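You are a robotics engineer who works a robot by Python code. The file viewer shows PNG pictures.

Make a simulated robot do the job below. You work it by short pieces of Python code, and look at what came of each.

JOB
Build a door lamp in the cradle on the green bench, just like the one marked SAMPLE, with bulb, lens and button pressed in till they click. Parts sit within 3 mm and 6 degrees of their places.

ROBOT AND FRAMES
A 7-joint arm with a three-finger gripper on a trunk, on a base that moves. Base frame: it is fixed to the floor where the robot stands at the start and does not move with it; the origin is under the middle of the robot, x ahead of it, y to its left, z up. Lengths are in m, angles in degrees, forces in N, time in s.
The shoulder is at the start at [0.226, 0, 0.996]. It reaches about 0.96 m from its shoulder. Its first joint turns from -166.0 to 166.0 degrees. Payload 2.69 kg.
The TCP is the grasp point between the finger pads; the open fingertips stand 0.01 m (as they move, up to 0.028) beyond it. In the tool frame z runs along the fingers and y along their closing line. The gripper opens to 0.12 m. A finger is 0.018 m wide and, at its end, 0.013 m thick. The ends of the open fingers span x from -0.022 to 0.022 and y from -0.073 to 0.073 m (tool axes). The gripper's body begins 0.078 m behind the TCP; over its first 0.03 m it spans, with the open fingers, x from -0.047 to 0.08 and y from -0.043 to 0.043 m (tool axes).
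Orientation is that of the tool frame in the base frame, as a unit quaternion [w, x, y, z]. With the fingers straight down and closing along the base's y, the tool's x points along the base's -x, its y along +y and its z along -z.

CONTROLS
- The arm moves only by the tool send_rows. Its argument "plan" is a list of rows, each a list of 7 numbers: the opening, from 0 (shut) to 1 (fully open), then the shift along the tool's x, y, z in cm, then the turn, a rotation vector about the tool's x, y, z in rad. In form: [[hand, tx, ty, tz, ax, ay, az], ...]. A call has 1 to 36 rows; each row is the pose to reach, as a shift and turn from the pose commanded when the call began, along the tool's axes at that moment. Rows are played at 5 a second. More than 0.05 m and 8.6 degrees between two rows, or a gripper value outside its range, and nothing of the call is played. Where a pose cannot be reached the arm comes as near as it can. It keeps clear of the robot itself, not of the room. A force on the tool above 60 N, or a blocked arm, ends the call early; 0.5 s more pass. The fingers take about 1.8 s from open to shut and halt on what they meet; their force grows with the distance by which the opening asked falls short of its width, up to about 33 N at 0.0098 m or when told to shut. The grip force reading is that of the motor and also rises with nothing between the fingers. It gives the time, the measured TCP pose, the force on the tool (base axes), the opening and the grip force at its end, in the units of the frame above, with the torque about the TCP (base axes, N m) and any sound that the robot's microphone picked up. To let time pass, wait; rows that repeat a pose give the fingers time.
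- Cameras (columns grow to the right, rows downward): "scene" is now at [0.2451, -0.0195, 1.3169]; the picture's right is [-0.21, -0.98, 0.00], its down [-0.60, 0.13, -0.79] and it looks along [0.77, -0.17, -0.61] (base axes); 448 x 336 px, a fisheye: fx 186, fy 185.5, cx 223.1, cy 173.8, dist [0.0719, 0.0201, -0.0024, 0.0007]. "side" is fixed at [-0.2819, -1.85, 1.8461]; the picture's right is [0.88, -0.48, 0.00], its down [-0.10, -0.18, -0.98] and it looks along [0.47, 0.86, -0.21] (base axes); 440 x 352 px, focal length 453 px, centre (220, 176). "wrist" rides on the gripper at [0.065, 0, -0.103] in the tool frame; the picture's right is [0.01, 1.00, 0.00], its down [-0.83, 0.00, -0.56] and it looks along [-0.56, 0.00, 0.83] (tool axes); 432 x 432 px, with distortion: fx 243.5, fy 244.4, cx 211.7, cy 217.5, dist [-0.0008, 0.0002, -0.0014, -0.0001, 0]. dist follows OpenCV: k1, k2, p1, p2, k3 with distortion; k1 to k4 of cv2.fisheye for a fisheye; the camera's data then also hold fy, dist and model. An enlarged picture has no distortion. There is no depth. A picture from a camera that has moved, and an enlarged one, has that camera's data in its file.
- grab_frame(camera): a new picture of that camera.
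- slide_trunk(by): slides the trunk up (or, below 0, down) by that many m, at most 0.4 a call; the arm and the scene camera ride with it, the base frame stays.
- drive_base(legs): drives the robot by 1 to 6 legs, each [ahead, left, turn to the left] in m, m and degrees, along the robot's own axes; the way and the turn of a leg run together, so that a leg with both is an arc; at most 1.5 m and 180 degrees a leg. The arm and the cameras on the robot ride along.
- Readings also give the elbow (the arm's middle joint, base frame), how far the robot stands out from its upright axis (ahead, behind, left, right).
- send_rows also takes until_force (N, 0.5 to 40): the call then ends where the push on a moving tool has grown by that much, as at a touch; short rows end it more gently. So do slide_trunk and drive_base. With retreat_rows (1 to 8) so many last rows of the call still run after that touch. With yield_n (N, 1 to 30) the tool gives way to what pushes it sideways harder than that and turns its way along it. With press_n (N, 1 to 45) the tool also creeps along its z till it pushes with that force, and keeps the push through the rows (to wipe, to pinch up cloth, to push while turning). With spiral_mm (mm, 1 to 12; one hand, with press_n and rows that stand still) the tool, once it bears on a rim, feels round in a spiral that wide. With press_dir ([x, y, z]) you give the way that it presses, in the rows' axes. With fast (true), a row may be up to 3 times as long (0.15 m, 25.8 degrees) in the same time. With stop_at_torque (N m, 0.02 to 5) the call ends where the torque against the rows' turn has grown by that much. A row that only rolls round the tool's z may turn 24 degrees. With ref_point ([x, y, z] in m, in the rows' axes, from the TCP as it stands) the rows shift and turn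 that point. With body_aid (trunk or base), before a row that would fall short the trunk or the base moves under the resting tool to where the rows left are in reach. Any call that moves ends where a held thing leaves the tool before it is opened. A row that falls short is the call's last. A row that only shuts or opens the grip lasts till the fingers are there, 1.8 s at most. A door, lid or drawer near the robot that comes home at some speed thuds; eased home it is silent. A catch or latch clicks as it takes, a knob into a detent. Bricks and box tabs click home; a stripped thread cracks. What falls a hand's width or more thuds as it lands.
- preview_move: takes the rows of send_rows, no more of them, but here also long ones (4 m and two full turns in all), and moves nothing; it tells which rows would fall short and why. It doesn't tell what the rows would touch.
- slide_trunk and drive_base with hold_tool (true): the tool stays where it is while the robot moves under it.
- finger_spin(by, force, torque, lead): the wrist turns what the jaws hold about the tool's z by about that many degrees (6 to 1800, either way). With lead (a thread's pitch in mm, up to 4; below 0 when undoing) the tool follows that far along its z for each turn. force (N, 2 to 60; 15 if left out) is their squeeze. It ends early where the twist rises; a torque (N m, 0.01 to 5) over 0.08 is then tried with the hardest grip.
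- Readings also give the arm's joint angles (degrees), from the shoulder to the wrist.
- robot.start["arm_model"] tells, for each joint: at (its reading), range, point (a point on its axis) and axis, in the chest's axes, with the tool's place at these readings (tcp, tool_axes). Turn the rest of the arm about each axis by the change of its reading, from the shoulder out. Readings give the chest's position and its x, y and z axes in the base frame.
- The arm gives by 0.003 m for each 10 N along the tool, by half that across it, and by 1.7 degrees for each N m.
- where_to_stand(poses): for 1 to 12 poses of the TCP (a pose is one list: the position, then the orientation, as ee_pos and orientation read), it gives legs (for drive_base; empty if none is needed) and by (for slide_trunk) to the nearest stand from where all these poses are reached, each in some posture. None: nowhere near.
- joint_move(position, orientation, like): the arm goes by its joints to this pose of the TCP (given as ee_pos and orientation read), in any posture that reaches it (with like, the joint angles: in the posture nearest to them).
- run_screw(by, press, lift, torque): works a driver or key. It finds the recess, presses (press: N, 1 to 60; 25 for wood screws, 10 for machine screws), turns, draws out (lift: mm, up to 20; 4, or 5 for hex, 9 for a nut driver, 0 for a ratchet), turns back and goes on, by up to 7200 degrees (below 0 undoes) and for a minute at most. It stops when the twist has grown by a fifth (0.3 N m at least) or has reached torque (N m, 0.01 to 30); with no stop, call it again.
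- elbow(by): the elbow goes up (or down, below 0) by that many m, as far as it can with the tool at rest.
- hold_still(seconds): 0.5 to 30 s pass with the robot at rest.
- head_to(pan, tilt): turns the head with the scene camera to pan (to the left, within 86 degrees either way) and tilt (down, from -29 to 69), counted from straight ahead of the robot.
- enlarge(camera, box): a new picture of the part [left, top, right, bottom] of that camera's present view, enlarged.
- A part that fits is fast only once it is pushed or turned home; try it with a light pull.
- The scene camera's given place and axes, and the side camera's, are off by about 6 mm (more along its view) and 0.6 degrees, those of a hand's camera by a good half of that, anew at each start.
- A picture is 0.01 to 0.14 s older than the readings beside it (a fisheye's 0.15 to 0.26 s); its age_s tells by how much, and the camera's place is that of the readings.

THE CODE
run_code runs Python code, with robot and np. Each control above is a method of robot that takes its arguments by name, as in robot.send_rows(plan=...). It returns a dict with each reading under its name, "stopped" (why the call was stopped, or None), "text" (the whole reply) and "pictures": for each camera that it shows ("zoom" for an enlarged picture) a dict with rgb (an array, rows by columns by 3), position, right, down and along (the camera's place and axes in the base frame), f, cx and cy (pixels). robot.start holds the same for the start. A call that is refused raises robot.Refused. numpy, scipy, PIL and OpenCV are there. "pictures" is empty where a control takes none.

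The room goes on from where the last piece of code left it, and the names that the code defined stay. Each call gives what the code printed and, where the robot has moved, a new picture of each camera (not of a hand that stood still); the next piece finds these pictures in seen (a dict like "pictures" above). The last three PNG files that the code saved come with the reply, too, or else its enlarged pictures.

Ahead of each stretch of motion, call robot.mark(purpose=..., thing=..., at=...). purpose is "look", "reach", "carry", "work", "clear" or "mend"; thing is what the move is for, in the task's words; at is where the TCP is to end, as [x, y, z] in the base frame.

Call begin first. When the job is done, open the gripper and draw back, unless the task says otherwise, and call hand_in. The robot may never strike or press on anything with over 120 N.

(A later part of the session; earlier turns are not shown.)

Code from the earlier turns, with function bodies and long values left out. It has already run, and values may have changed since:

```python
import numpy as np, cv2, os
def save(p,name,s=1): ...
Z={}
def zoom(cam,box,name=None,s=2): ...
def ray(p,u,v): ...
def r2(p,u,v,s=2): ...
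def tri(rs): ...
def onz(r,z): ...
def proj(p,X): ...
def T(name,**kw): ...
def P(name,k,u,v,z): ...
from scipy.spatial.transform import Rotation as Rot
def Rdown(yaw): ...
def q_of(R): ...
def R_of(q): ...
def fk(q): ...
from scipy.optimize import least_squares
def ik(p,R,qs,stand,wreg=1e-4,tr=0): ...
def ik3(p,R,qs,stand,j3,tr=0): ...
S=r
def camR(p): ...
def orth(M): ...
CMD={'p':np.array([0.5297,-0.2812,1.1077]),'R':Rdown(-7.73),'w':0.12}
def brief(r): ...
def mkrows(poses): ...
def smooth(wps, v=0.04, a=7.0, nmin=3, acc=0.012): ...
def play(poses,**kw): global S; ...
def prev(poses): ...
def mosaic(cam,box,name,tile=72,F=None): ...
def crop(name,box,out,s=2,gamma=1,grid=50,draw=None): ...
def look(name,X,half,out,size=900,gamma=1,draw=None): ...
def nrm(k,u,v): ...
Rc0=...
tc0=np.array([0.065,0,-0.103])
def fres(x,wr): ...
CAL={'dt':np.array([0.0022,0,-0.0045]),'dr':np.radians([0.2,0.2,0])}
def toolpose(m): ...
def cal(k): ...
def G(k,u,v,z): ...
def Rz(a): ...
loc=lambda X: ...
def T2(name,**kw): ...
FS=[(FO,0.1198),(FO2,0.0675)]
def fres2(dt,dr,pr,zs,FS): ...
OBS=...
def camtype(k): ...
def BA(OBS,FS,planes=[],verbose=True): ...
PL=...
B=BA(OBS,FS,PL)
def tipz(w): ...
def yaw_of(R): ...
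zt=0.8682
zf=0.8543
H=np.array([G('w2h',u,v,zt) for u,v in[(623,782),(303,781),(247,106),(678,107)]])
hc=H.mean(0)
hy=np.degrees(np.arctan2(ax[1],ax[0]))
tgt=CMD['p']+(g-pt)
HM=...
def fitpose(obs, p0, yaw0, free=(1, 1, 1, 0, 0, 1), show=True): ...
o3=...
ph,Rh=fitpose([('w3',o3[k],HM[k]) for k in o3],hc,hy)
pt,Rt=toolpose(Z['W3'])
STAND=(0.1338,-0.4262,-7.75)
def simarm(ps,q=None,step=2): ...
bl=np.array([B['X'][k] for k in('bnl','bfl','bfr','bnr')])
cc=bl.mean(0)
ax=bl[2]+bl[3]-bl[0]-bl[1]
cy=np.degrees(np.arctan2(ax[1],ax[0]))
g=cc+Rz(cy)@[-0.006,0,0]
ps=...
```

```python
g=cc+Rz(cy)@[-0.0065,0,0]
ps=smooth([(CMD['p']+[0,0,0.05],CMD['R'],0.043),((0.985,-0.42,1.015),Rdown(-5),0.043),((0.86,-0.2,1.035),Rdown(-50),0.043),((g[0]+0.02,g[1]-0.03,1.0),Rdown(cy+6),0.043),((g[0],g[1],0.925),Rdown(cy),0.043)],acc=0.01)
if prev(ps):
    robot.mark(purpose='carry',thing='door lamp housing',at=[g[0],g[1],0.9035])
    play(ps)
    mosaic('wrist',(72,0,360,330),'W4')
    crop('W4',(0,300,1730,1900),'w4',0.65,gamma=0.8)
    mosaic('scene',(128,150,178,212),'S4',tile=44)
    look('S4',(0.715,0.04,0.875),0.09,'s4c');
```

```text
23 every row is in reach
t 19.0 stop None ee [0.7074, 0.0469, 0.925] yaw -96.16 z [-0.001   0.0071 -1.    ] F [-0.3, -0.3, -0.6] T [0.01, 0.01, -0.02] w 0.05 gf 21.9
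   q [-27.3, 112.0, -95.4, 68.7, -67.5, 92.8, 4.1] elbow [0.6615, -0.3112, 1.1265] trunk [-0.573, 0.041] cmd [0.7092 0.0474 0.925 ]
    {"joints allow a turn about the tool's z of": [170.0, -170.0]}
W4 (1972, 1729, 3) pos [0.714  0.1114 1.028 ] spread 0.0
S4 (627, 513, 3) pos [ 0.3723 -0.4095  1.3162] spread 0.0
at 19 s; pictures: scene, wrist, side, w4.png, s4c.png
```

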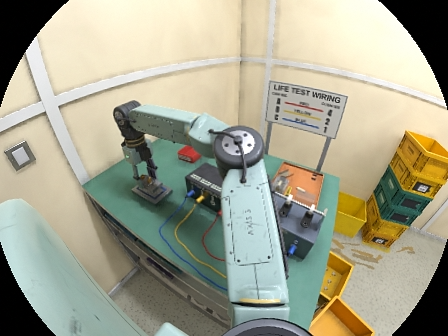

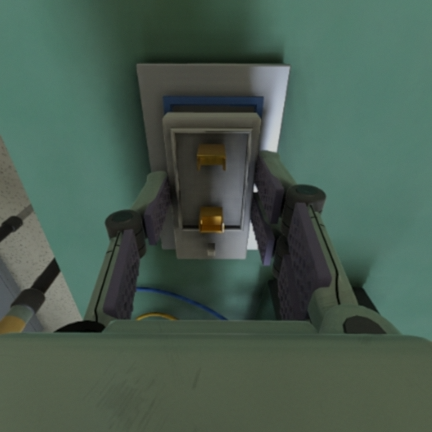

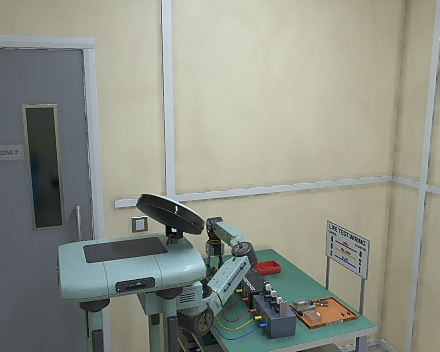

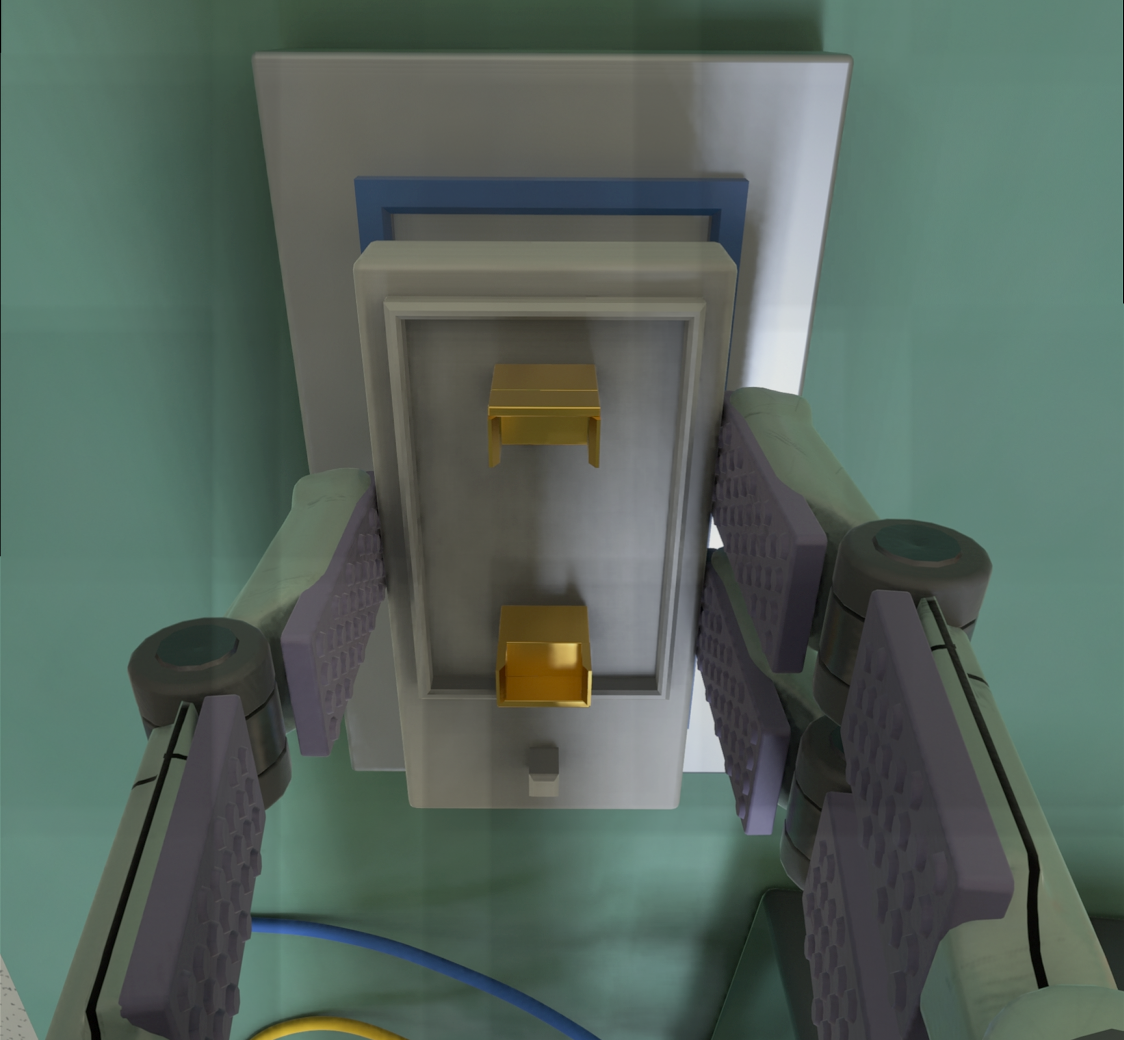

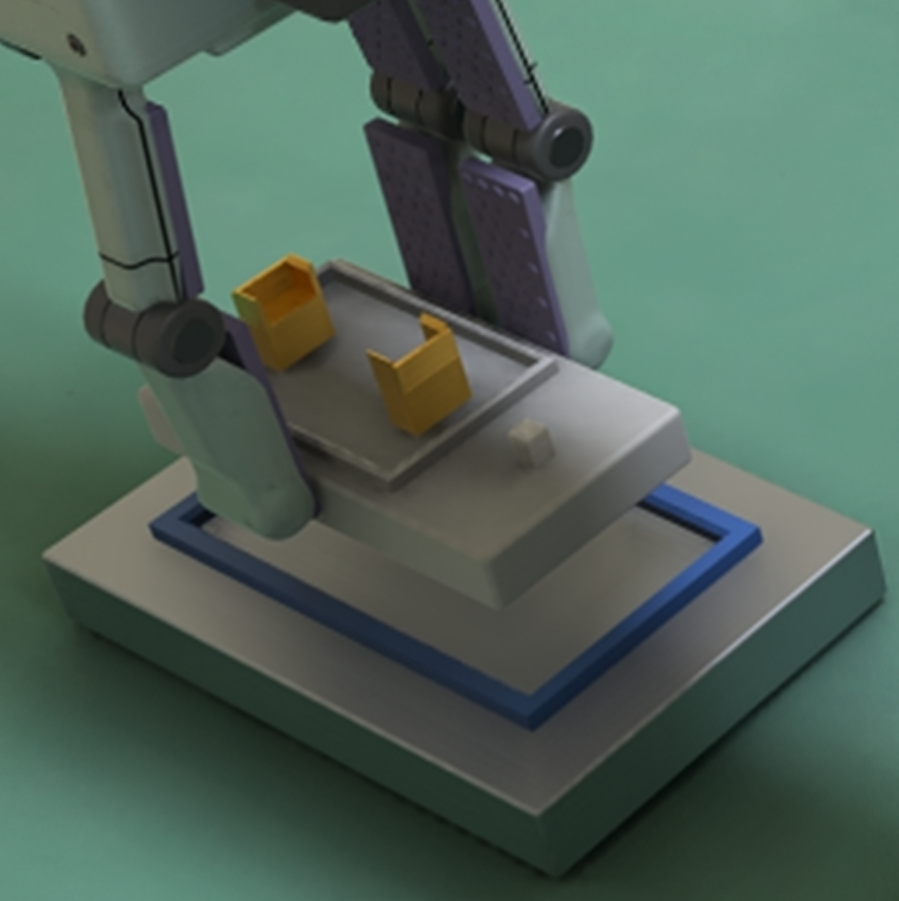

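```python
for n,uv in dict(pnl=(252,53),pfl=(853,57),pnr=(352,771),bnl=(355,178),bfl=(748,181)).items(): OBS[n]['w4']=uv
OBS['lab1']['w3']=(971,73);OBS['lab2']['w3']=(1059,111);OBS['rb1']['w3']=(1087,385);OBS['rh1']['w3']=(1090,446);OBS['rh2']['w3']=(1038,475);OBS['rh3']['w3']=(1076,534)
B=BA(OBS,FS,PL,verbose=False)
for k in('lab1','c1','c3','pnl','pfl','pnr','pfr','bnl','bfl','bfr','bnr'):print(k,B['X'][k])
CM=dict(pnl=(-70,-45,0),pfl=(-70,45,0),pnr=(70,-45,0))
pc,Rcr=fitpose([('w4',OBS[k]['w4'],CM[k]) for k in CM],cc,cy)
cy2=np.degrees(np.arctan2(Rcr[1,0],Rcr[0,0]))
for uv,h in(((355,178),0.0045),((748,181),0.0045),((393,213),0),((709,215),0)):print(1000*Rcr.T@(G('w4',*uv,pc[2]+h)-pc))
d=np.array([Z['w4']['cx']-Z['w3']['cx'],Z['w4']['cy']-Z['w3']['cy']]);print(d)
ph,Rh=fitpose([('w4',np.array(o3[k])+d,HM[k]) for k in o3],cc+[0,0,0.03],cy,free=(1,1,1,1,1,1))
pt,Rt=toolpose(Z['W4']);print(pt,yaw_of(Rt),Rt[:,2],'in tool',Rt.T@(ph-pt))
print('bottom centre offset',1000*(ph+Rh@[0,0,-0.014]-pc))
```

```text
wrist [ 2.7039  0.1475 -5.6534] [0.2623 0.2223 0.0345] sd [0.2486 0.1786 0.4013] [0.0624 0.0836 0.0522]
fing [46.0459  1.7286  8.8957 12.9562  0.2189] [25.8473]
scene [-5.6025 -4.086  -7.3419] [0.324  0.1673 0.2376] side [-2.3343 -0.484  -7.4296] [ 0.2281 -0.1595 -0.0085] rms 0.557389402022673
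['s2c', 'sceneT2'] [0.091  0.0136 0.0483] [ 0.0122  0.0003 -0.0351]
['sceneC', 'sceneT'] [-0.0851  0.0604 -0.0271] [-0.0101  0.0039  0.0317]
['sideA', 'sideB'] [-0.0156 -0.0132  0.0056] [ 0.0021 -0.0008  0.0015]
['w1h', 'w1l'] [-0.0869 -0.3655  0.0001] [-0.0324  0.002   0.0223]
['w2h', 'w2s'] [-0.3948  0.2941  0.0217] [ 0.0267  0.0186 -0.0218]
['w3'] [ 0.3586  0.1548 -0.1353] [-0.0032 -0.0034  0.0036]
['w4'] [0.2538 0.0359 0.0774] [ 0.0066 -0.0068  0.0183]
['wrig'] [-0.0364 -0.0191 -0.0429] [ 0.0001  0.0049 -0.0022]
['wristC'] [-0.0803 -0.1876  0.0497] [-0.011  -0.0046 -0.0404]
lab1 [ 0.9488 -0.4388  0.8552]
c1 [ 1.0585 -0.4474  0.869 ]
c3 [ 0.9754 -0.5147  0.869 ]
pnl [0.6703 0.1148 0.8684]
pfl [0.7589 0.1054 0.8685]
pnr [ 0.6555 -0.0233  0.8685]
pfr [ 0.7438 -0.0329  0.8685]
bnl [0.6828 0.0974 0.8729]
bfl [0.743  0.0908 0.873 ]
bfr [ 0.7317 -0.0155  0.8729]
bnr [ 0.6715 -0.0087  0.873 ]
pose [0.7068 0.0402 0.8667] yaw -96.19 tilt [0. 0.] rms px 0.80 max 1.2
[-53.8696 -30.3907   4.5   ]
[-53.764   30.4132   4.5   ]
[-48.2173 -25.6099   0.    ]
[-48.1937  25.5598   0.    ]
[ 0.     83.4394]
pose [0.7062 0.0409 0.904 ] yaw -96.19 tilt [-0.2484  0.264 ] rms px 1.01 max 2.8
[0.7071 0.0472 0.9251] -96.18724641388211 [-0.0025  0.0064 -1.    ] in tool [-0.0065 -0.0001  0.021 ]
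bottom centre offset [-0.6529  0.7225 23.3322]
at 19 s; pictures: none, as the robot has not moved
```

```python
CAL.update(dt=np.array([0.00275,0.00015,-0.0054]),dr=np.radians([0.26,0.18,0.035]))
ps=smooth([(CMD['p']+[0.00065,-0.0006,-0.0155],CMD['R'],0.043)],v=0.006,acc=0.003)
play(ps)
mosaic('wrist',(108,36,324,288),'W5')
crop('W5',(0,0,1300,1510),'w5',0.8,gamma=0.7);
```

```text
t 20.4 stop None ee [0.7103, 0.0471, 0.9103] yaw -96.16 z [-0.0012  0.0043 -1.    ] F [0.3, -0.7, -0.7] T [0.0, 0.01, -0.02] w 0.05 gf 22.0
   q [-27.0, 110.9, -96.1, 69.7, -68.3, 91.5, 4.3] elbow [0.6673, -0.3103, 1.122] trunk [-0.573, 0.041] cmd [0.7098 0.0468 0.9095]
    {"joints allow a turn about the tool's z of": [170.0, -170.0]}
W5 (1505, 1296, 3) pos [0.716  0.1117 1.012 ] spread 0.0
at 20 s; pictures: scene, wrist, side, w5.png
```

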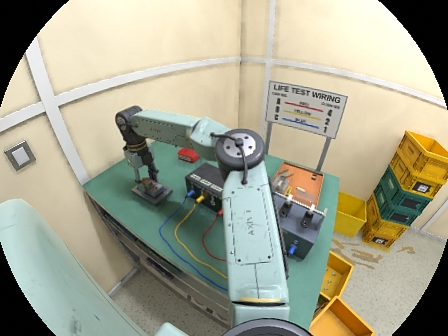

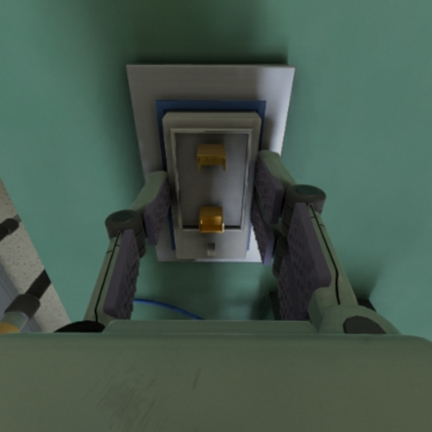

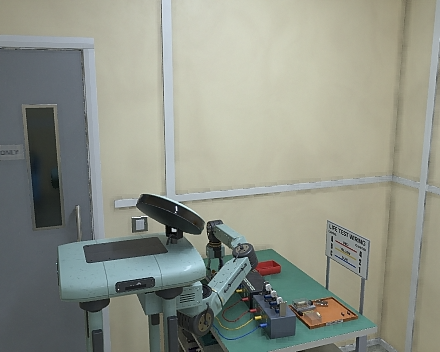

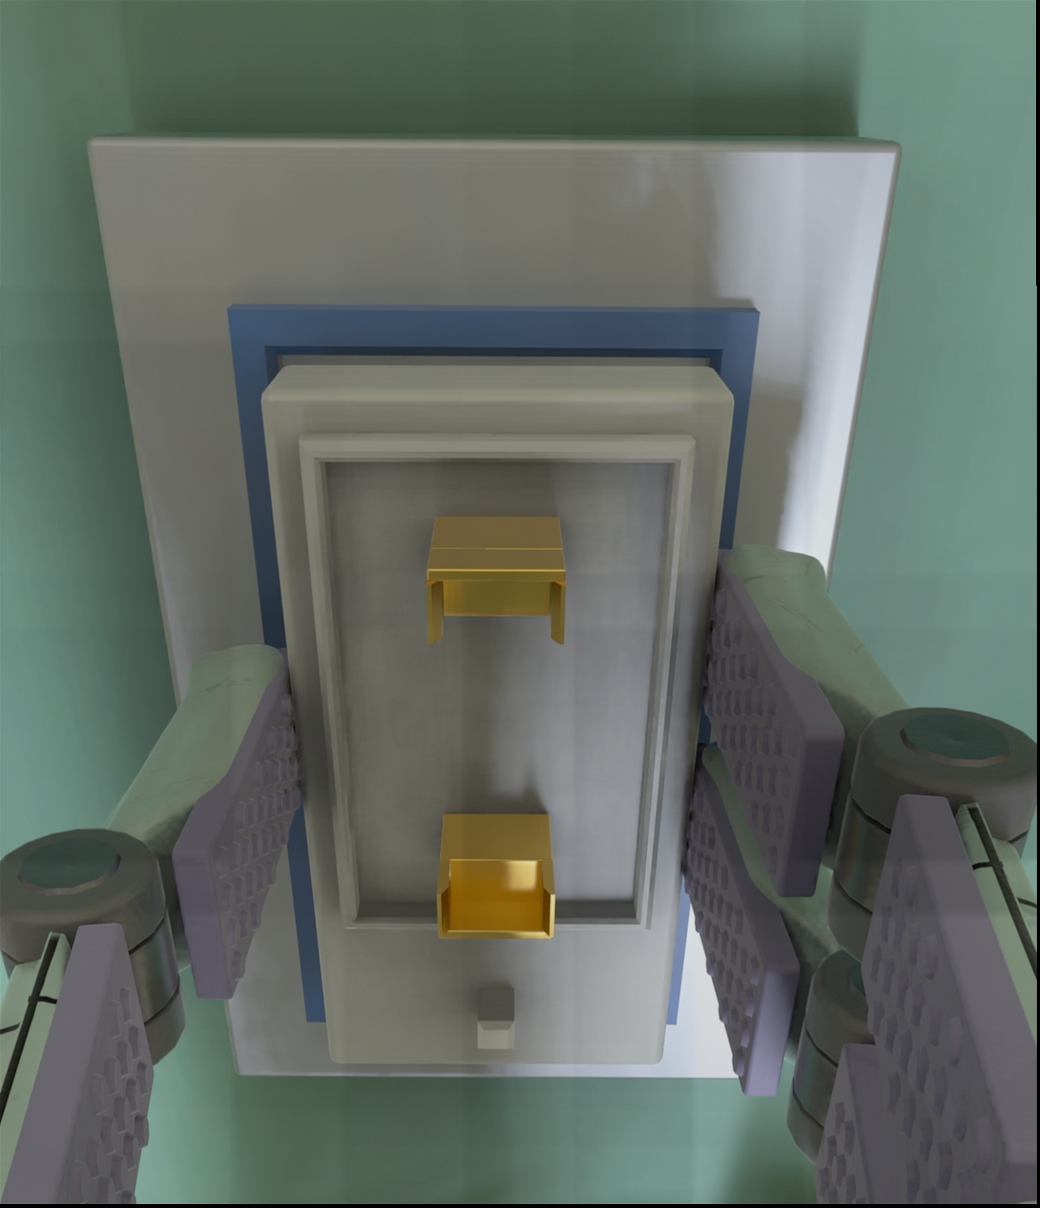

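```python
CM.update(bnl=(-53.8,-30.4,4.5),bfl=(-53.8,30.4,4.5),bnr=(53.8,-30.4,4.5),bfr=(53.8,30.4,4.5),pfr=(70,45,0))
o5=dict(pnl=(87,141),pfl=(902,146),pnr=(238,1075),bnl=(228,309),bfl=(759,312),bnr=(307,1022),bfr=(677,1024))
pc,Rcr=fitpose([('w5',o5[k],CM[k]) for k in o5],cc,cy,free=(1,1,1,1,1,1))
pc,Rcr=fitpose([('w5',o5[k],CM[k]) for k in o5],cc,cy)
def same(k0,uv,k1): n=nrm(k0,*uv);return np.array([Z[k1]['cx']+Z[k1]['f']*n[0],Z[k1]['cy']+Z[k1]['f']*n[1]])
ph,Rh=fitpose([('w5',same('w3',o3[k],'w5'),HM[k]) for k in o3],cc+[0,0,0.02],cy,free=(1,1,1,1,1,1));print(same('w3',o3['A1'],'w5'))
off=ph+Rh@[0,0,-0.014]-pc;print('bottom centre offset',1000*off)
```

```text
pose [0.7081 0.0404 0.8669] yaw -96.20 tilt [-0.0285  0.0645] rms px 0.68 max 1.5
pose [0.7081 0.0404 0.8669] yaw -96.19 tilt [0. 0.] rms px 0.70 max 1.4
pose [0.7088 0.0411 0.8889] yaw -96.20 tilt [-0.134   0.2762] rms px 1.25 max 3.4
[434.7586 516.122 ]
bottom centre offset [0.6695 0.7952 7.9445]
at 20 s; pictures: none, as the robot has not moved
```

```python
p0=CMD['p']+[-0.0006,-0.0008,0]
ps=[(p0+[0,0,-d/1000],CMD['R'],0.043) for d in(1,2.5,4,5.5,7,8.2,9.2,9.2)]
play(ps,until_force=5)
mosaic('wrist',(108,36,324,288),'W6')
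crop('W6',(0,0,1300,1510),'w6',0.8,gamma=0.7);
mosaic('scene',(128,168,172,212),'S6',tile=44)
look('S6',(0.715,0.04,0.865),0.08,'s6c');
```

```text
time: 22.3
ee_pos: [0.7088, 0.0457, 0.9035]
orientation: [-0.002, 0.745, 0.667, 0.001]
ft_force: [0.6, 1.5, 0.8]
ft_torque: [-0.02, -0.04, -0.04]
gripper_width: 0.05
grip_force: 22.3
joint angles: [-26.7, 110.5, -96.3, 70.5, -68.5, 90.9, 4.7]
elbow: [0.6677, -0.3104, 1.1174]
joints allow a turn about the tool's z of: [170.0, -180.0]
trunk travel left (down, up): [-0.573, 0.04]
robot x, y, heading: [0.1338, -0.4262, -7.8]
stands out: [0.589, 0.306, 0.632, 0.306]
chest position: [0.2602, -0.4423, 0.9961]
chest axes: [[0.9909, -0.1345, 0.0], [0.1345, 0.9909, -0.0001], [0.0, 0.0001, 1.0]]
head pan, tilt: [32.0, 38.1]
stopped in row 7: the force on the tool changed by as much as was asked; the commanded pose now lies on the row's line, as far along as the tool got
t 22.3 stop stopped in row 7: the force on the tool changed by as much as was asked; the commanded pose now lies on the row's line, as far along as the tool got ee [0.7088, 0.0457, 0.9035] yaw -96.32 z [-0.0012  0.0043 -1.    ] F [0.6, 1.5, 0.8] T [-0.02, -0.04, -0.04] w 0.05 gf 22.3
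   q [-26.7, 110.5, -96.3, 70.5, -68.5, 90.9, 4.7] elbow [0.6677, -0.3104, 1.1174] trunk [-0.573, 0.04] cmd [0.7088 0.0457 0.9035]
    {"joints allow a turn about the tool's z of": [170.0, -180.0], 'stopped in row 7': "the force on the tool changed by as much as was asked; the commanded pose now lies on the row's line, as far along as the tool got"}
W6 (1505, 1296, 3) pos [0.7156 0.1108 1.0071] spread 0.0
S6 (448, 447, 3) pos [ 0.3722 -0.4094  1.3162] spread 0.0
at 22 s; pictures: scene, wrist, side, w6.png, s6c.png
```

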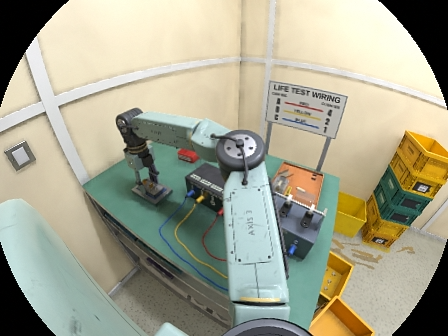

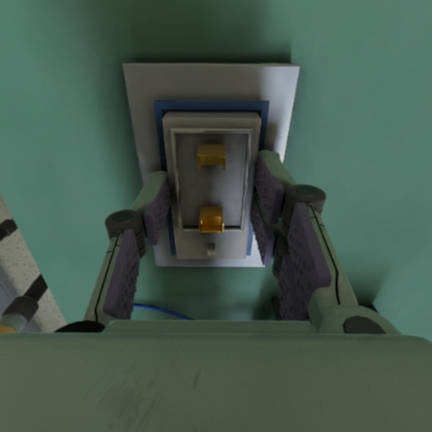

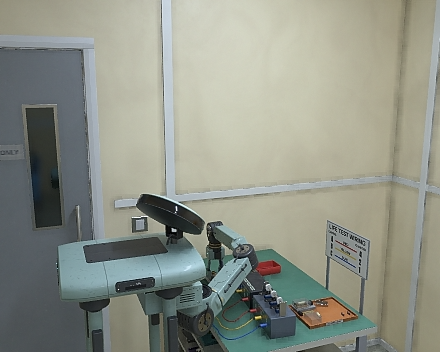

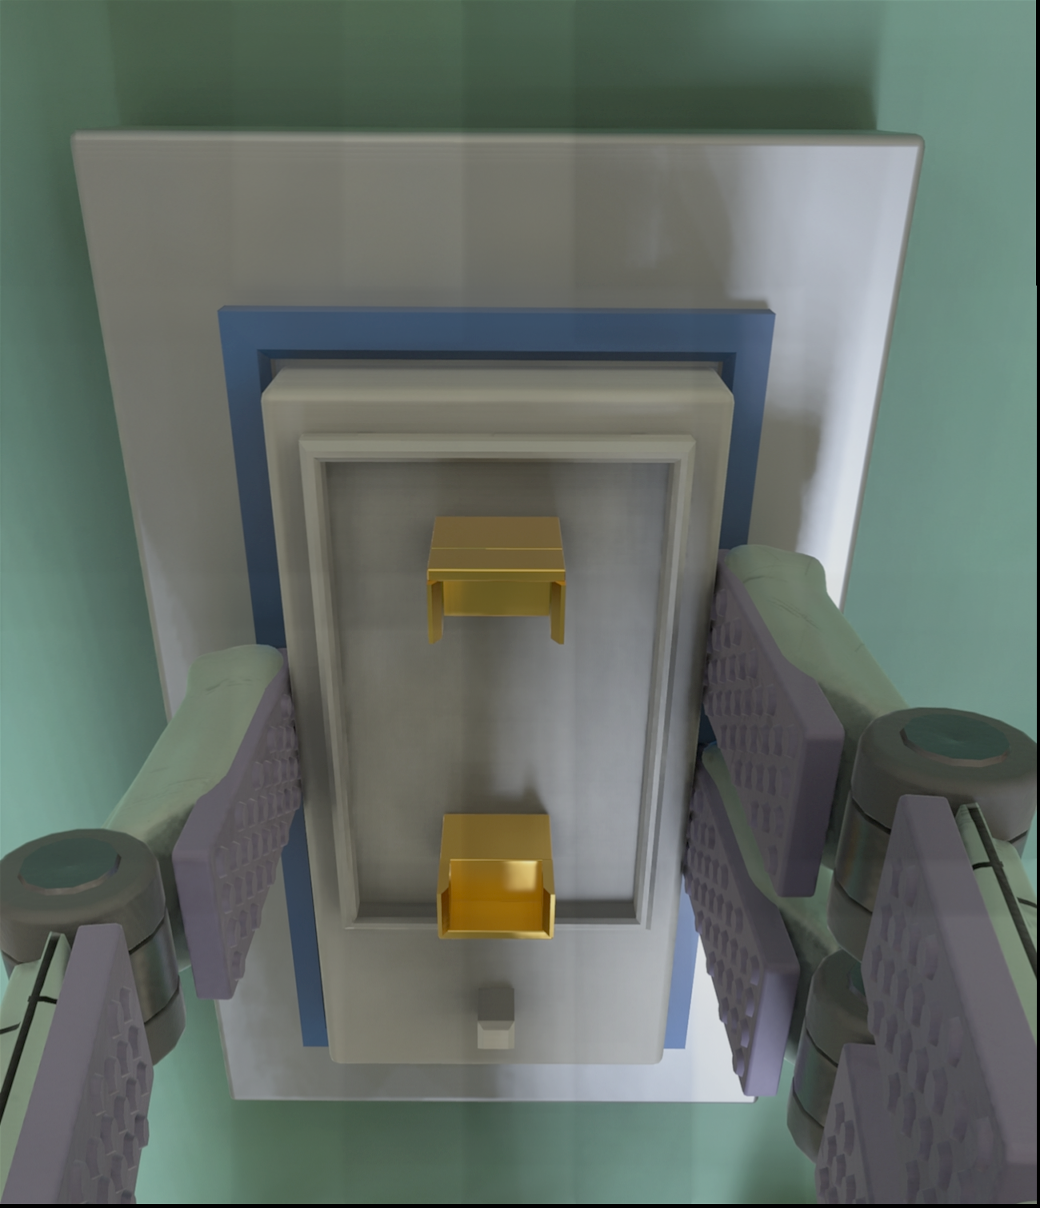

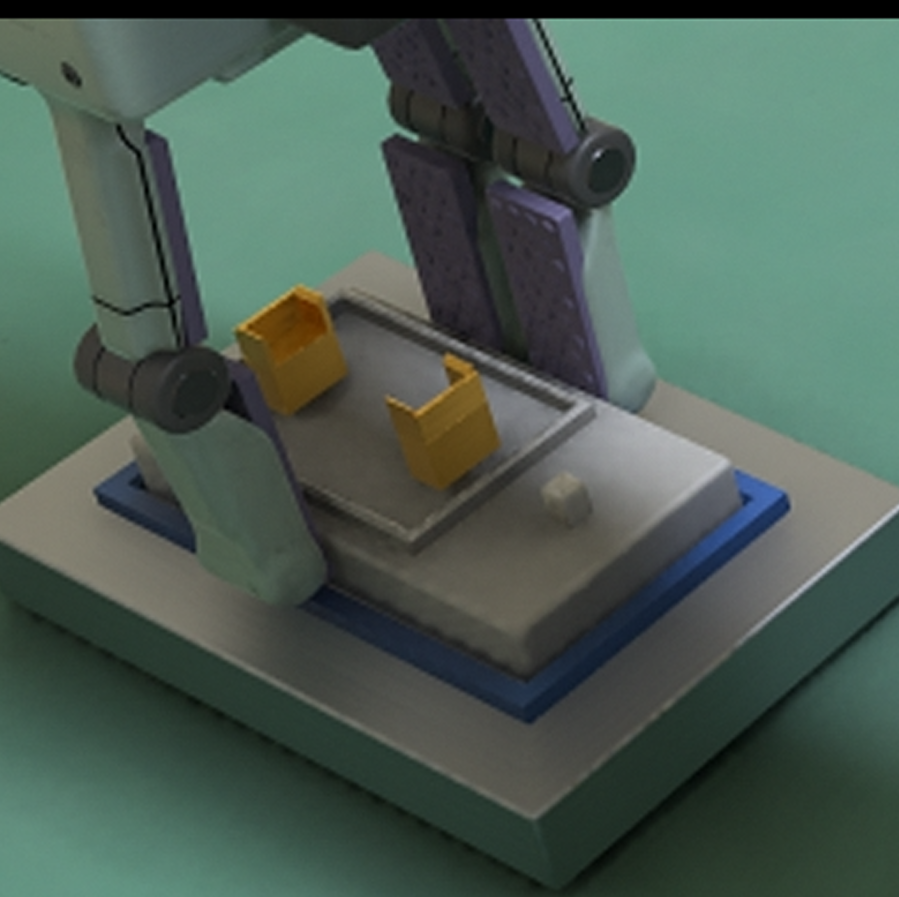

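```python
o6=dict(pnl=(70,133),pfl=(926,138),pnr=(232,1099),pfr=(756,1103),bnl=(219,310),bfl=(775,314),bnr=(303,1046),bfr=(686,1049))
pc,Rcr=fitpose([('w6',o6[k],CM[k]) for k in o6],cc,cy)
ph,Rh=fitpose([('w6',same('w3',o3[k],'w6'),HM[k]) for k in o3],cc+[0,0,0.02],cy,free=(1,1,1,1,1,1))
off=ph+Rh@[0,0,-0.014]-pc;print('bottom centre offset',1000*off)
PH=ph.copy();HY=-96.25
zf=0.8545
# reflector
for hz in (0.011,0.012,0.013):
    RW=np.array([G('w1r',u,v,zf+hz) for u,v in[(401,738),(179,545),(630,181),(853,404)]]);rc=RW.mean(0);ax=RW[0]+RW[1]-RW[2]-RW[3];ry=np.degrees(np.arctan2(ax[1],ax[0]))
    lr=lambda X:np.round(1000*Rz(ry).T@(X-rc),1)
    print(hz,rc,ry,[lr(x) for x in RW]);print('  holes',[lr(G('w1r',u,v,zf+0.0012)) for u,v in[(635,224),(564,280),(659,374),(729,319),(331,466),(267,516),(362,602),(427,552)]])
    print('  bottom',[lr(G('w1r',u,v,zf)) for u,v in[(607,123),(170,484)]],'inner',lr(G('w1r',384,672,zf+0.0012)),lr(G('w1r',818,343,zf+0.0012)))
print('tray wall foot',lr(G('w1r',608,890,zf)),lr(G('w1r',800,480,zf)),lr(G('w1r',896,290,zf)))
for h in(0.010,0.012,0.014):print('tray wall top',h,lr(G('w1r',650,890,zf+h)),lr(G('w1r',896,388,zf+h)))
print('sample corners',lr(G('w1s',466,743,zf+0.014)),lr(G('w1s',199,682,zf+0.014)))
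```

```text
pose [0.7075 0.0401 0.8679] yaw -96.26 tilt [0. 0.] rms px 0.84 max 2.1
pose [0.7077 0.04   0.883 ] yaw -96.24 tilt [-0.2228  0.307 ] rms px 1.25 max 3.4
bottom centre offset [ 0.1936 -0.0169  1.0935]
0.011 [ 1.0194 -0.4036  0.8655] -38.294777757531655 [array([28. , 16.8,  0. ]), array([ 27.9, -16.8,   0. ]), array([-27.8, -16.9,   0. ]), array([-28.1,  16.9,   0. ])]
  holes [array([-23.6,  -7.7,  -9.8]), array([-15. ,  -7.7,  -9.8]), array([-15. ,   7.1,  -9.8]), array([-23.6,   7. ,  -9.8]), array([14.7, -7.7, -9.8]), array([23.2, -7.8, -9.8]), array([23.4,  7. , -9.8]), array([14.6,  7. , -9.8])]
  bottom [array([-28.1, -17.3, -11. ]), array([ 28., -17., -11.])] inner [27.6 15.4 -9.8] [-28.   15.3  -9.8]
0.012 [ 1.0188 -0.4039  0.8665] -38.29477775753159 [array([27.9, 16.7,  0. ]), array([ 27.8, -16.7,   0. ]), array([-27.7, -16.8,   0. ]), array([-28. ,  16.8,   0. ])]
  holes [array([-23.3,  -7.1, -10.8]), array([-14.7,  -7.1, -10.8]), array([-14.7,   7.7, -10.8]), array([-23.3,   7.6, -10.8]), array([ 15. ,  -7.1, -10.8]), array([ 23.5,  -7.2, -10.8]), array([ 23.6,   7.6, -10.8]), array([ 14.9,   7.6, -10.8])]
  bottom [array([-27.8, -16.7, -12. ]), array([ 28.3, -16.4, -12. ])] inner [ 27.9  16.  -10.8] [-27.7  15.9 -10.8]
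0.013 [ 1.0182 -0.4042  0.8675] -38.29477775753178 [array([27.8, 16.6,  0. ]), array([ 27.7, -16.6,   0. ]), array([-27.6, -16.7,   0. ]), array([-27.9,  16.7,   0. ])]
  holes [array([-23. ,  -6.5, -11.8]), array([-14.4,  -6.5, -11.8]), array([-14.4,   8.3, -11.8]), array([-23. ,   8.2, -11.8]), array([ 15.3,  -6.5, -11.8]), array([ 23.8,  -6.6, -11.8]), array([ 23.9,   8.2, -11.8]), array([ 15.2,   8.2, -11.8])]
  bottom [array([-27.5, -16.1, -13. ]), array([ 28.5, -15.8, -13. ])] inner [ 28.1  16.6 -11.8] [-27.5  16.5 -11.8]
tray wall foot [ 30.6  57.5 -13. ] [-16.5  28.9 -13. ] [-36.1  17.8 -13. ]
tray wall top 0.01 [23.5 52.8 -3. ] [-31.2  20.2  -3. ]
tray wall top 0.012 [22.7 51.2 -1. ] [-31.6  18.8  -1. ]
tray wall top 0.014 [22.  49.6  1. ] [-31.9  17.5   1. ]
sample corners [-52.9  -2.1   1. ] [-27.5 -43.9   1. ]
at 22 s; pictures: none, as the robot has not moved
```

```python
rc=np.array([1.0190,-0.4037,zf]);ry=-38.3
g=rc+Rz(ry)@[0.013,-0.0005,0]
robot.mark(purpose='clear',thing='door lamp housing',at=list(CMD['p']))
play([(CMD['p'],CMD['R'],0.064)])
ps=smooth([(CMD['p']+[0,0,0.05],CMD['R'],0.064),((0.735,0.0,1.01),Rdown(-91),0.058),((0.87,-0.19,1.03),Rdown(-66),0.048),((g[0]-0.025,g[1]+0.035,0.99),Rdown(ry-3),0.040),((g[0],g[1],0.94),Rdown(ry),0.040),((g[0],g[1],0.903),Rdown(ry),0.040)],acc=0.01)
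if S['gripper_width']>0.058 and prev(ps):
    robot.mark(purpose='reach',thing='reflector',at=[g[0],g[1],0.8885])
    play(ps)
    mosaic('wrist',(0,0,432,330),'W7')
    crop('W7',(0,0,2595,1973),'w7a',0.45,gamma=0.8)
    crop('W7',(800,600,1800,1600),'w7',1.0,gamma=0.7)
    mosaic('scene',(128,168,178,212),'S7',tile=44)
    look('S7',(0.715,0.04,0.865),0.09,'s7c');
```

```text
t 23.0 stop None ee [0.7089, 0.0457, 0.9034] yaw -96.32 z [-0.0012  0.0043 -1.    ] F [-1.0, 0.5, -0.1] T [0.04, -0.04, -0.01] w 0.0639 gf 0.1
   q [-26.7, 110.5, -96.3, 70.5, -68.5, 90.9, 4.7] elbow [0.6677, -0.3104, 1.1174] trunk [-0.573, 0.04] cmd [0.7088 0.0457 0.9035]
    {'mean force': [0.17, 0.19, -0.05], "joints allow a turn about the tool's z of": [170.0, -180.0]}
22 every row is in reach
t 27.7 stop None ee [1.029, -0.4113, 0.9026] yaw -38.54 z [ 0.0025  0.0012 -1.    ] F [0.1, 0.0, -0.6] T [0.02, 0.04, 0.01] w 0.0411 gf 0.1
   q [12.8, 102.3, -88.3, 47.4, -82.0, 99.5, -113.7] elbow [0.6992, -0.5471, 1.076] trunk [-0.573, 0.04] cmd [ 1.0289 -0.4121  0.903 ]
    {"joints allow a turn about the tool's z of": [290.0, -50.0]}
W7 (1973, 2595, 3) pos [ 0.9789 -0.3719  1.0062] spread 0.0
S7 (452, 508, 3) pos [ 0.3723 -0.4095  1.3162] spread 0.0
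at 28 s; pictures: scene, wrist, side, w7a.png, w7.png, s7c.png
```

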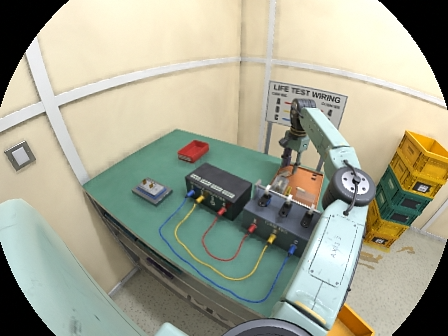

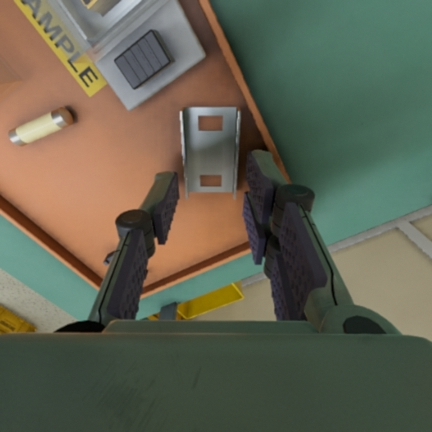

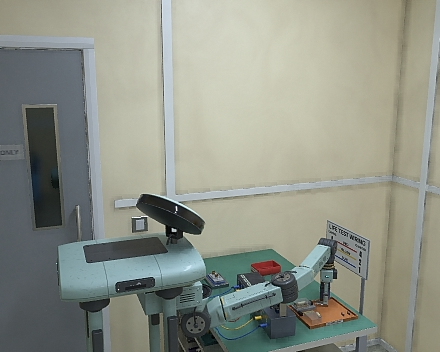

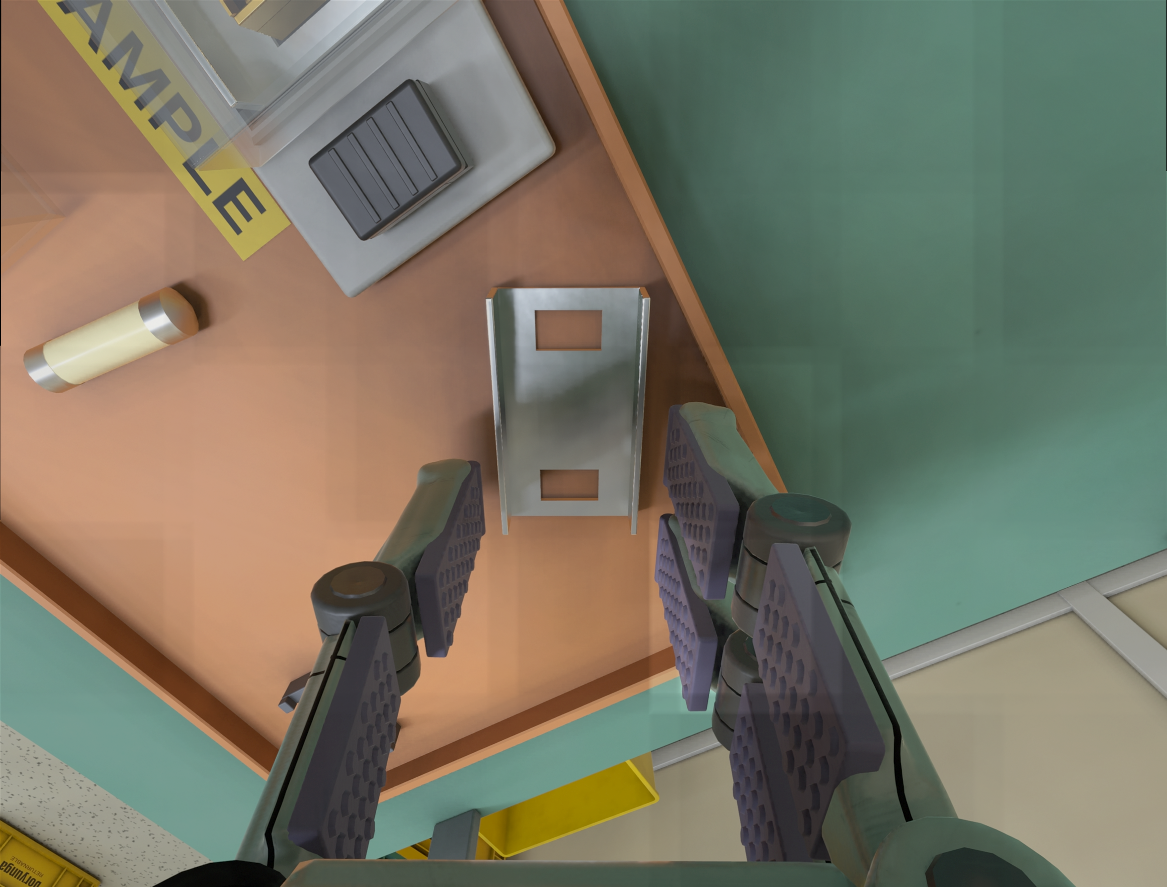

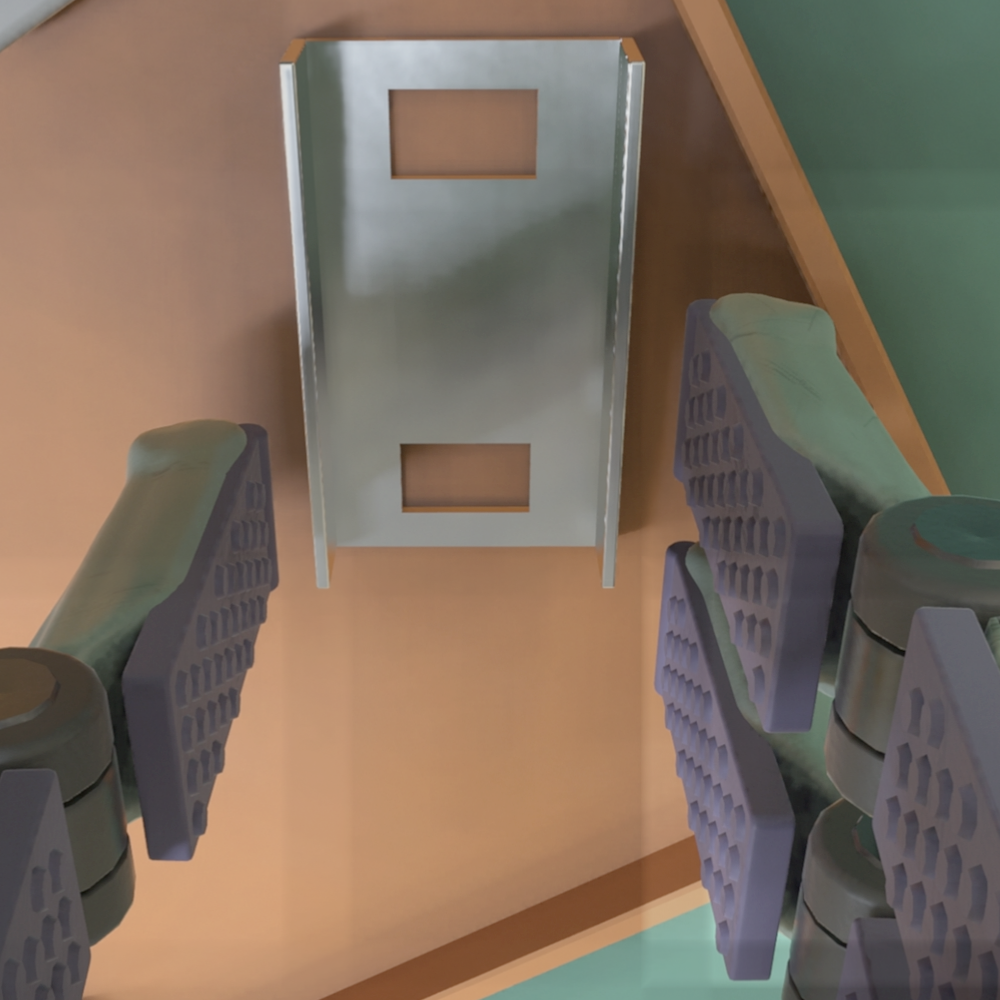

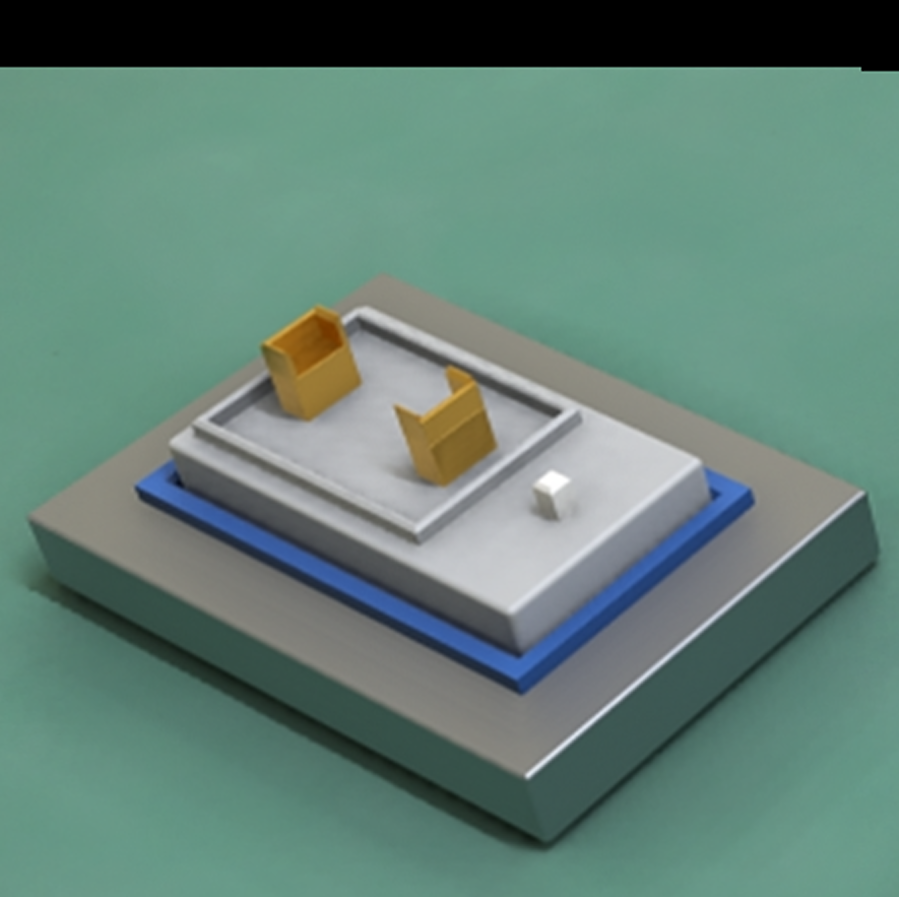

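```python
for n,uv in dict(rh1=(388,89),rh2=(391,180),rh3=(537,181),rh4=(538,89),rw1=(645,62),rw2=(614,588),rw3=(317,588)).items(): OBS[n]['w7']=uv
OBS['lab1']['w7a']=(244,260);OBS['lab2']['w7a']=(290,225)
B=BA(OBS,FS,PL,verbose=False)
for k in('lab1','lab2','rh1','rh3','rw1','rw2','c1','pnl'):print(k,B['X'][k])
pt,Rt=toolpose(Z['W7']);yt=yaw_of(Rt)
lt=lambda X:np.round(1000*Rz(yt).T@(X-pt),1)
print(pt,yt)
print('walls',[lt(G('w7',u,v,zf+0.0117)) for u,v in[(279,63),(645,62),(317,588),(614,588)]])
print('holes',[lt(G('w7',u,v,zf+0.0012)) for u,v in[(388,89),(538,89),(391,180),(537,181),(400,444),(530,444),(402,512),(529,512)]])
print('floor edge',[lt(G('w7',u,v,zf+0.0012)) for u,v in[(306,40),(622,39),(335,546),(596,547)]])
print('tray',[lt(G('w7',u,v,zf+0.010)) for u,v in[(673,0),(812,303)]])
```

```text
wrist [ 2.6898  0.0954 -5.5488] [0.2435 0.2042 0.0232] sd [0.243  0.1751 0.3918] [0.0608 0.0811 0.0518]
fing [46.0004  1.7321  8.8921 12.951   0.186 ] [25.822]
scene [-5.4459 -4.2467 -7.0654] [0.3085 0.1474 0.2377] side [-2.1013 -0.6742 -6.8573] [ 0.2206 -0.162   0.0056] rms 0.5730013066969724
['s2c', 'sceneT2'] [0.0943 0.0137 0.0498] [ 0.0135  0.0006 -0.0371]
['sceneC', 'sceneT'] [-0.0872  0.0618 -0.0286] [-0.0112  0.0045  0.0337]
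['sideA', 'sideB'] [-0.0144 -0.0125  0.006 ] [ 0.0021 -0.0007  0.0015]
['w1h', 'w1l'] [-0.2244 -0.2739  0.0504] [-0.0237  0.0016  0.0403]
['w2h', 'w2s'] [-0.4692  0.4557  0.0395] [ 0.0286  0.019  -0.0131]
['w3'] [ 0.2701  0.2944 -0.1024] [-0.001  -0.0025  0.0049]
['w4'] [0.2619 0.0977 0.0859] [ 0.008  -0.007   0.0176]
['w7', 'w7a'] [ 0.2687 -0.3301 -0.0897] [-0.0023 -0.0072 -0.0189]
['wrig'] [-0.0402 -0.0182 -0.0484] [ 0.0002  0.0055 -0.0023]
['wristC'] [-0.1056 -0.2486  0.0362] [-0.016  -0.0002 -0.0494]
lab1 [ 0.9488 -0.4387  0.8552]
lab2 [ 0.9505 -0.4249  0.8552]
rh1 [ 0.9952 -0.3956  0.8566]
rh3 [ 1.0113 -0.3893  0.8565]
rw1 [ 1.0068 -0.3737  0.8668]
rw2 [ 1.0505 -0.4082  0.8667]
c1 [ 1.0586 -0.4471  0.8688]
pnl [0.6703 0.1148 0.8684]
[ 1.0294 -0.4118  0.9032] -38.458640175380786
walls [array([-41.5, -18.1, -37. ]), array([-41.7,  15.9, -37. ]), array([ 14.3, -17.6, -37. ]), array([ 14.1,  16.3, -37. ])]
holes [array([-37.2,  -8.6, -47.5]), array([-37.3,   6.5, -47.5]), array([-28.3,  -8.5, -47.5]), array([-28.3,   6.6, -47.5]), array([  1.2,  -8.3, -47.5]), array([  1.1,   6.7, -47.5]), array([  9.9,  -8.2, -47.5]), array([  9.8,   6.8, -47.5])]
floor edge [array([-41.7, -16.6, -47.5]), array([-42. ,  14.6, -47.5]), array([ 14.5, -16.4, -47.5]), array([ 14.4,  15. , -47.5])]
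tray [array([-46.8,  18.3, -38.7]), array([-18.5,  34.8, -38.7])]
at 28 s; pictures: none, as the robot has not moved
```

```python
tgt=CMD['p']+Rz(yt)@[0.0008,-0.0012,-0.0145]
ps=smooth([(tgt+[0,0,0.008],Rdown(-38.0),0.040),(tgt,Rdown(-38.0),0.040)],v=0.004,acc=0.003)
r=play(ps,until_force=6)
if r['stopped'] is None: play([(CMD['p'],CMD['R'],0.028)]*2)
mosaic('wrist',(144,72,284,280),'W8')
crop('W8',(0,0,840,1240),'w8',1,gamma=0.7)
zoom('side',[298,284,348,324],'sd');
```

```text
t 29.2 stop None ee [1.0296, -0.4137, 0.8875] yaw -38.03 z [ 0.0025  0.0012 -1.    ] F [-0.8, -0.2, 0.4] T [0.01, 0.04, 0.01] w 0.0411 gf 0.1
   q [13.6, 101.2, -88.6, 49.2, -82.4, 98.2, -113.4] elbow [0.7008, -0.5524, 1.0683] trunk [-0.573, 0.04] cmd [ 1.0288 -0.4136  0.8885]
    {"joints allow a turn about the tool's z of": [290.0, -50.0]}
t 30.2 stop None ee [1.0295, -0.4136, 0.8877] yaw -38.03 z [ 0.0025  0.0012 -1.    ] F [0.3, -1.1, 0.5] T [0.0, 0.02, 0.0] w 0.0341 gf 17.8
   q [13.6, 101.2, -88.6, 49.2, -82.4, 98.2, -113.4] elbow [0.7008, -0.5524, 1.0683] trunk [-0.573, 0.04] cmd [ 1.0288 -0.4136  0.8885]
    {'mean force': [0.32, 0.0, 0.01], "joints allow a turn about the tool's z of": [290.0, -50.0]}
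W8 (1245, 841, 3) pos [ 0.9781 -0.373   0.99  ] spread 0.0
at 30 s; pictures: scene, wrist, side, w8.png, sd.png
```

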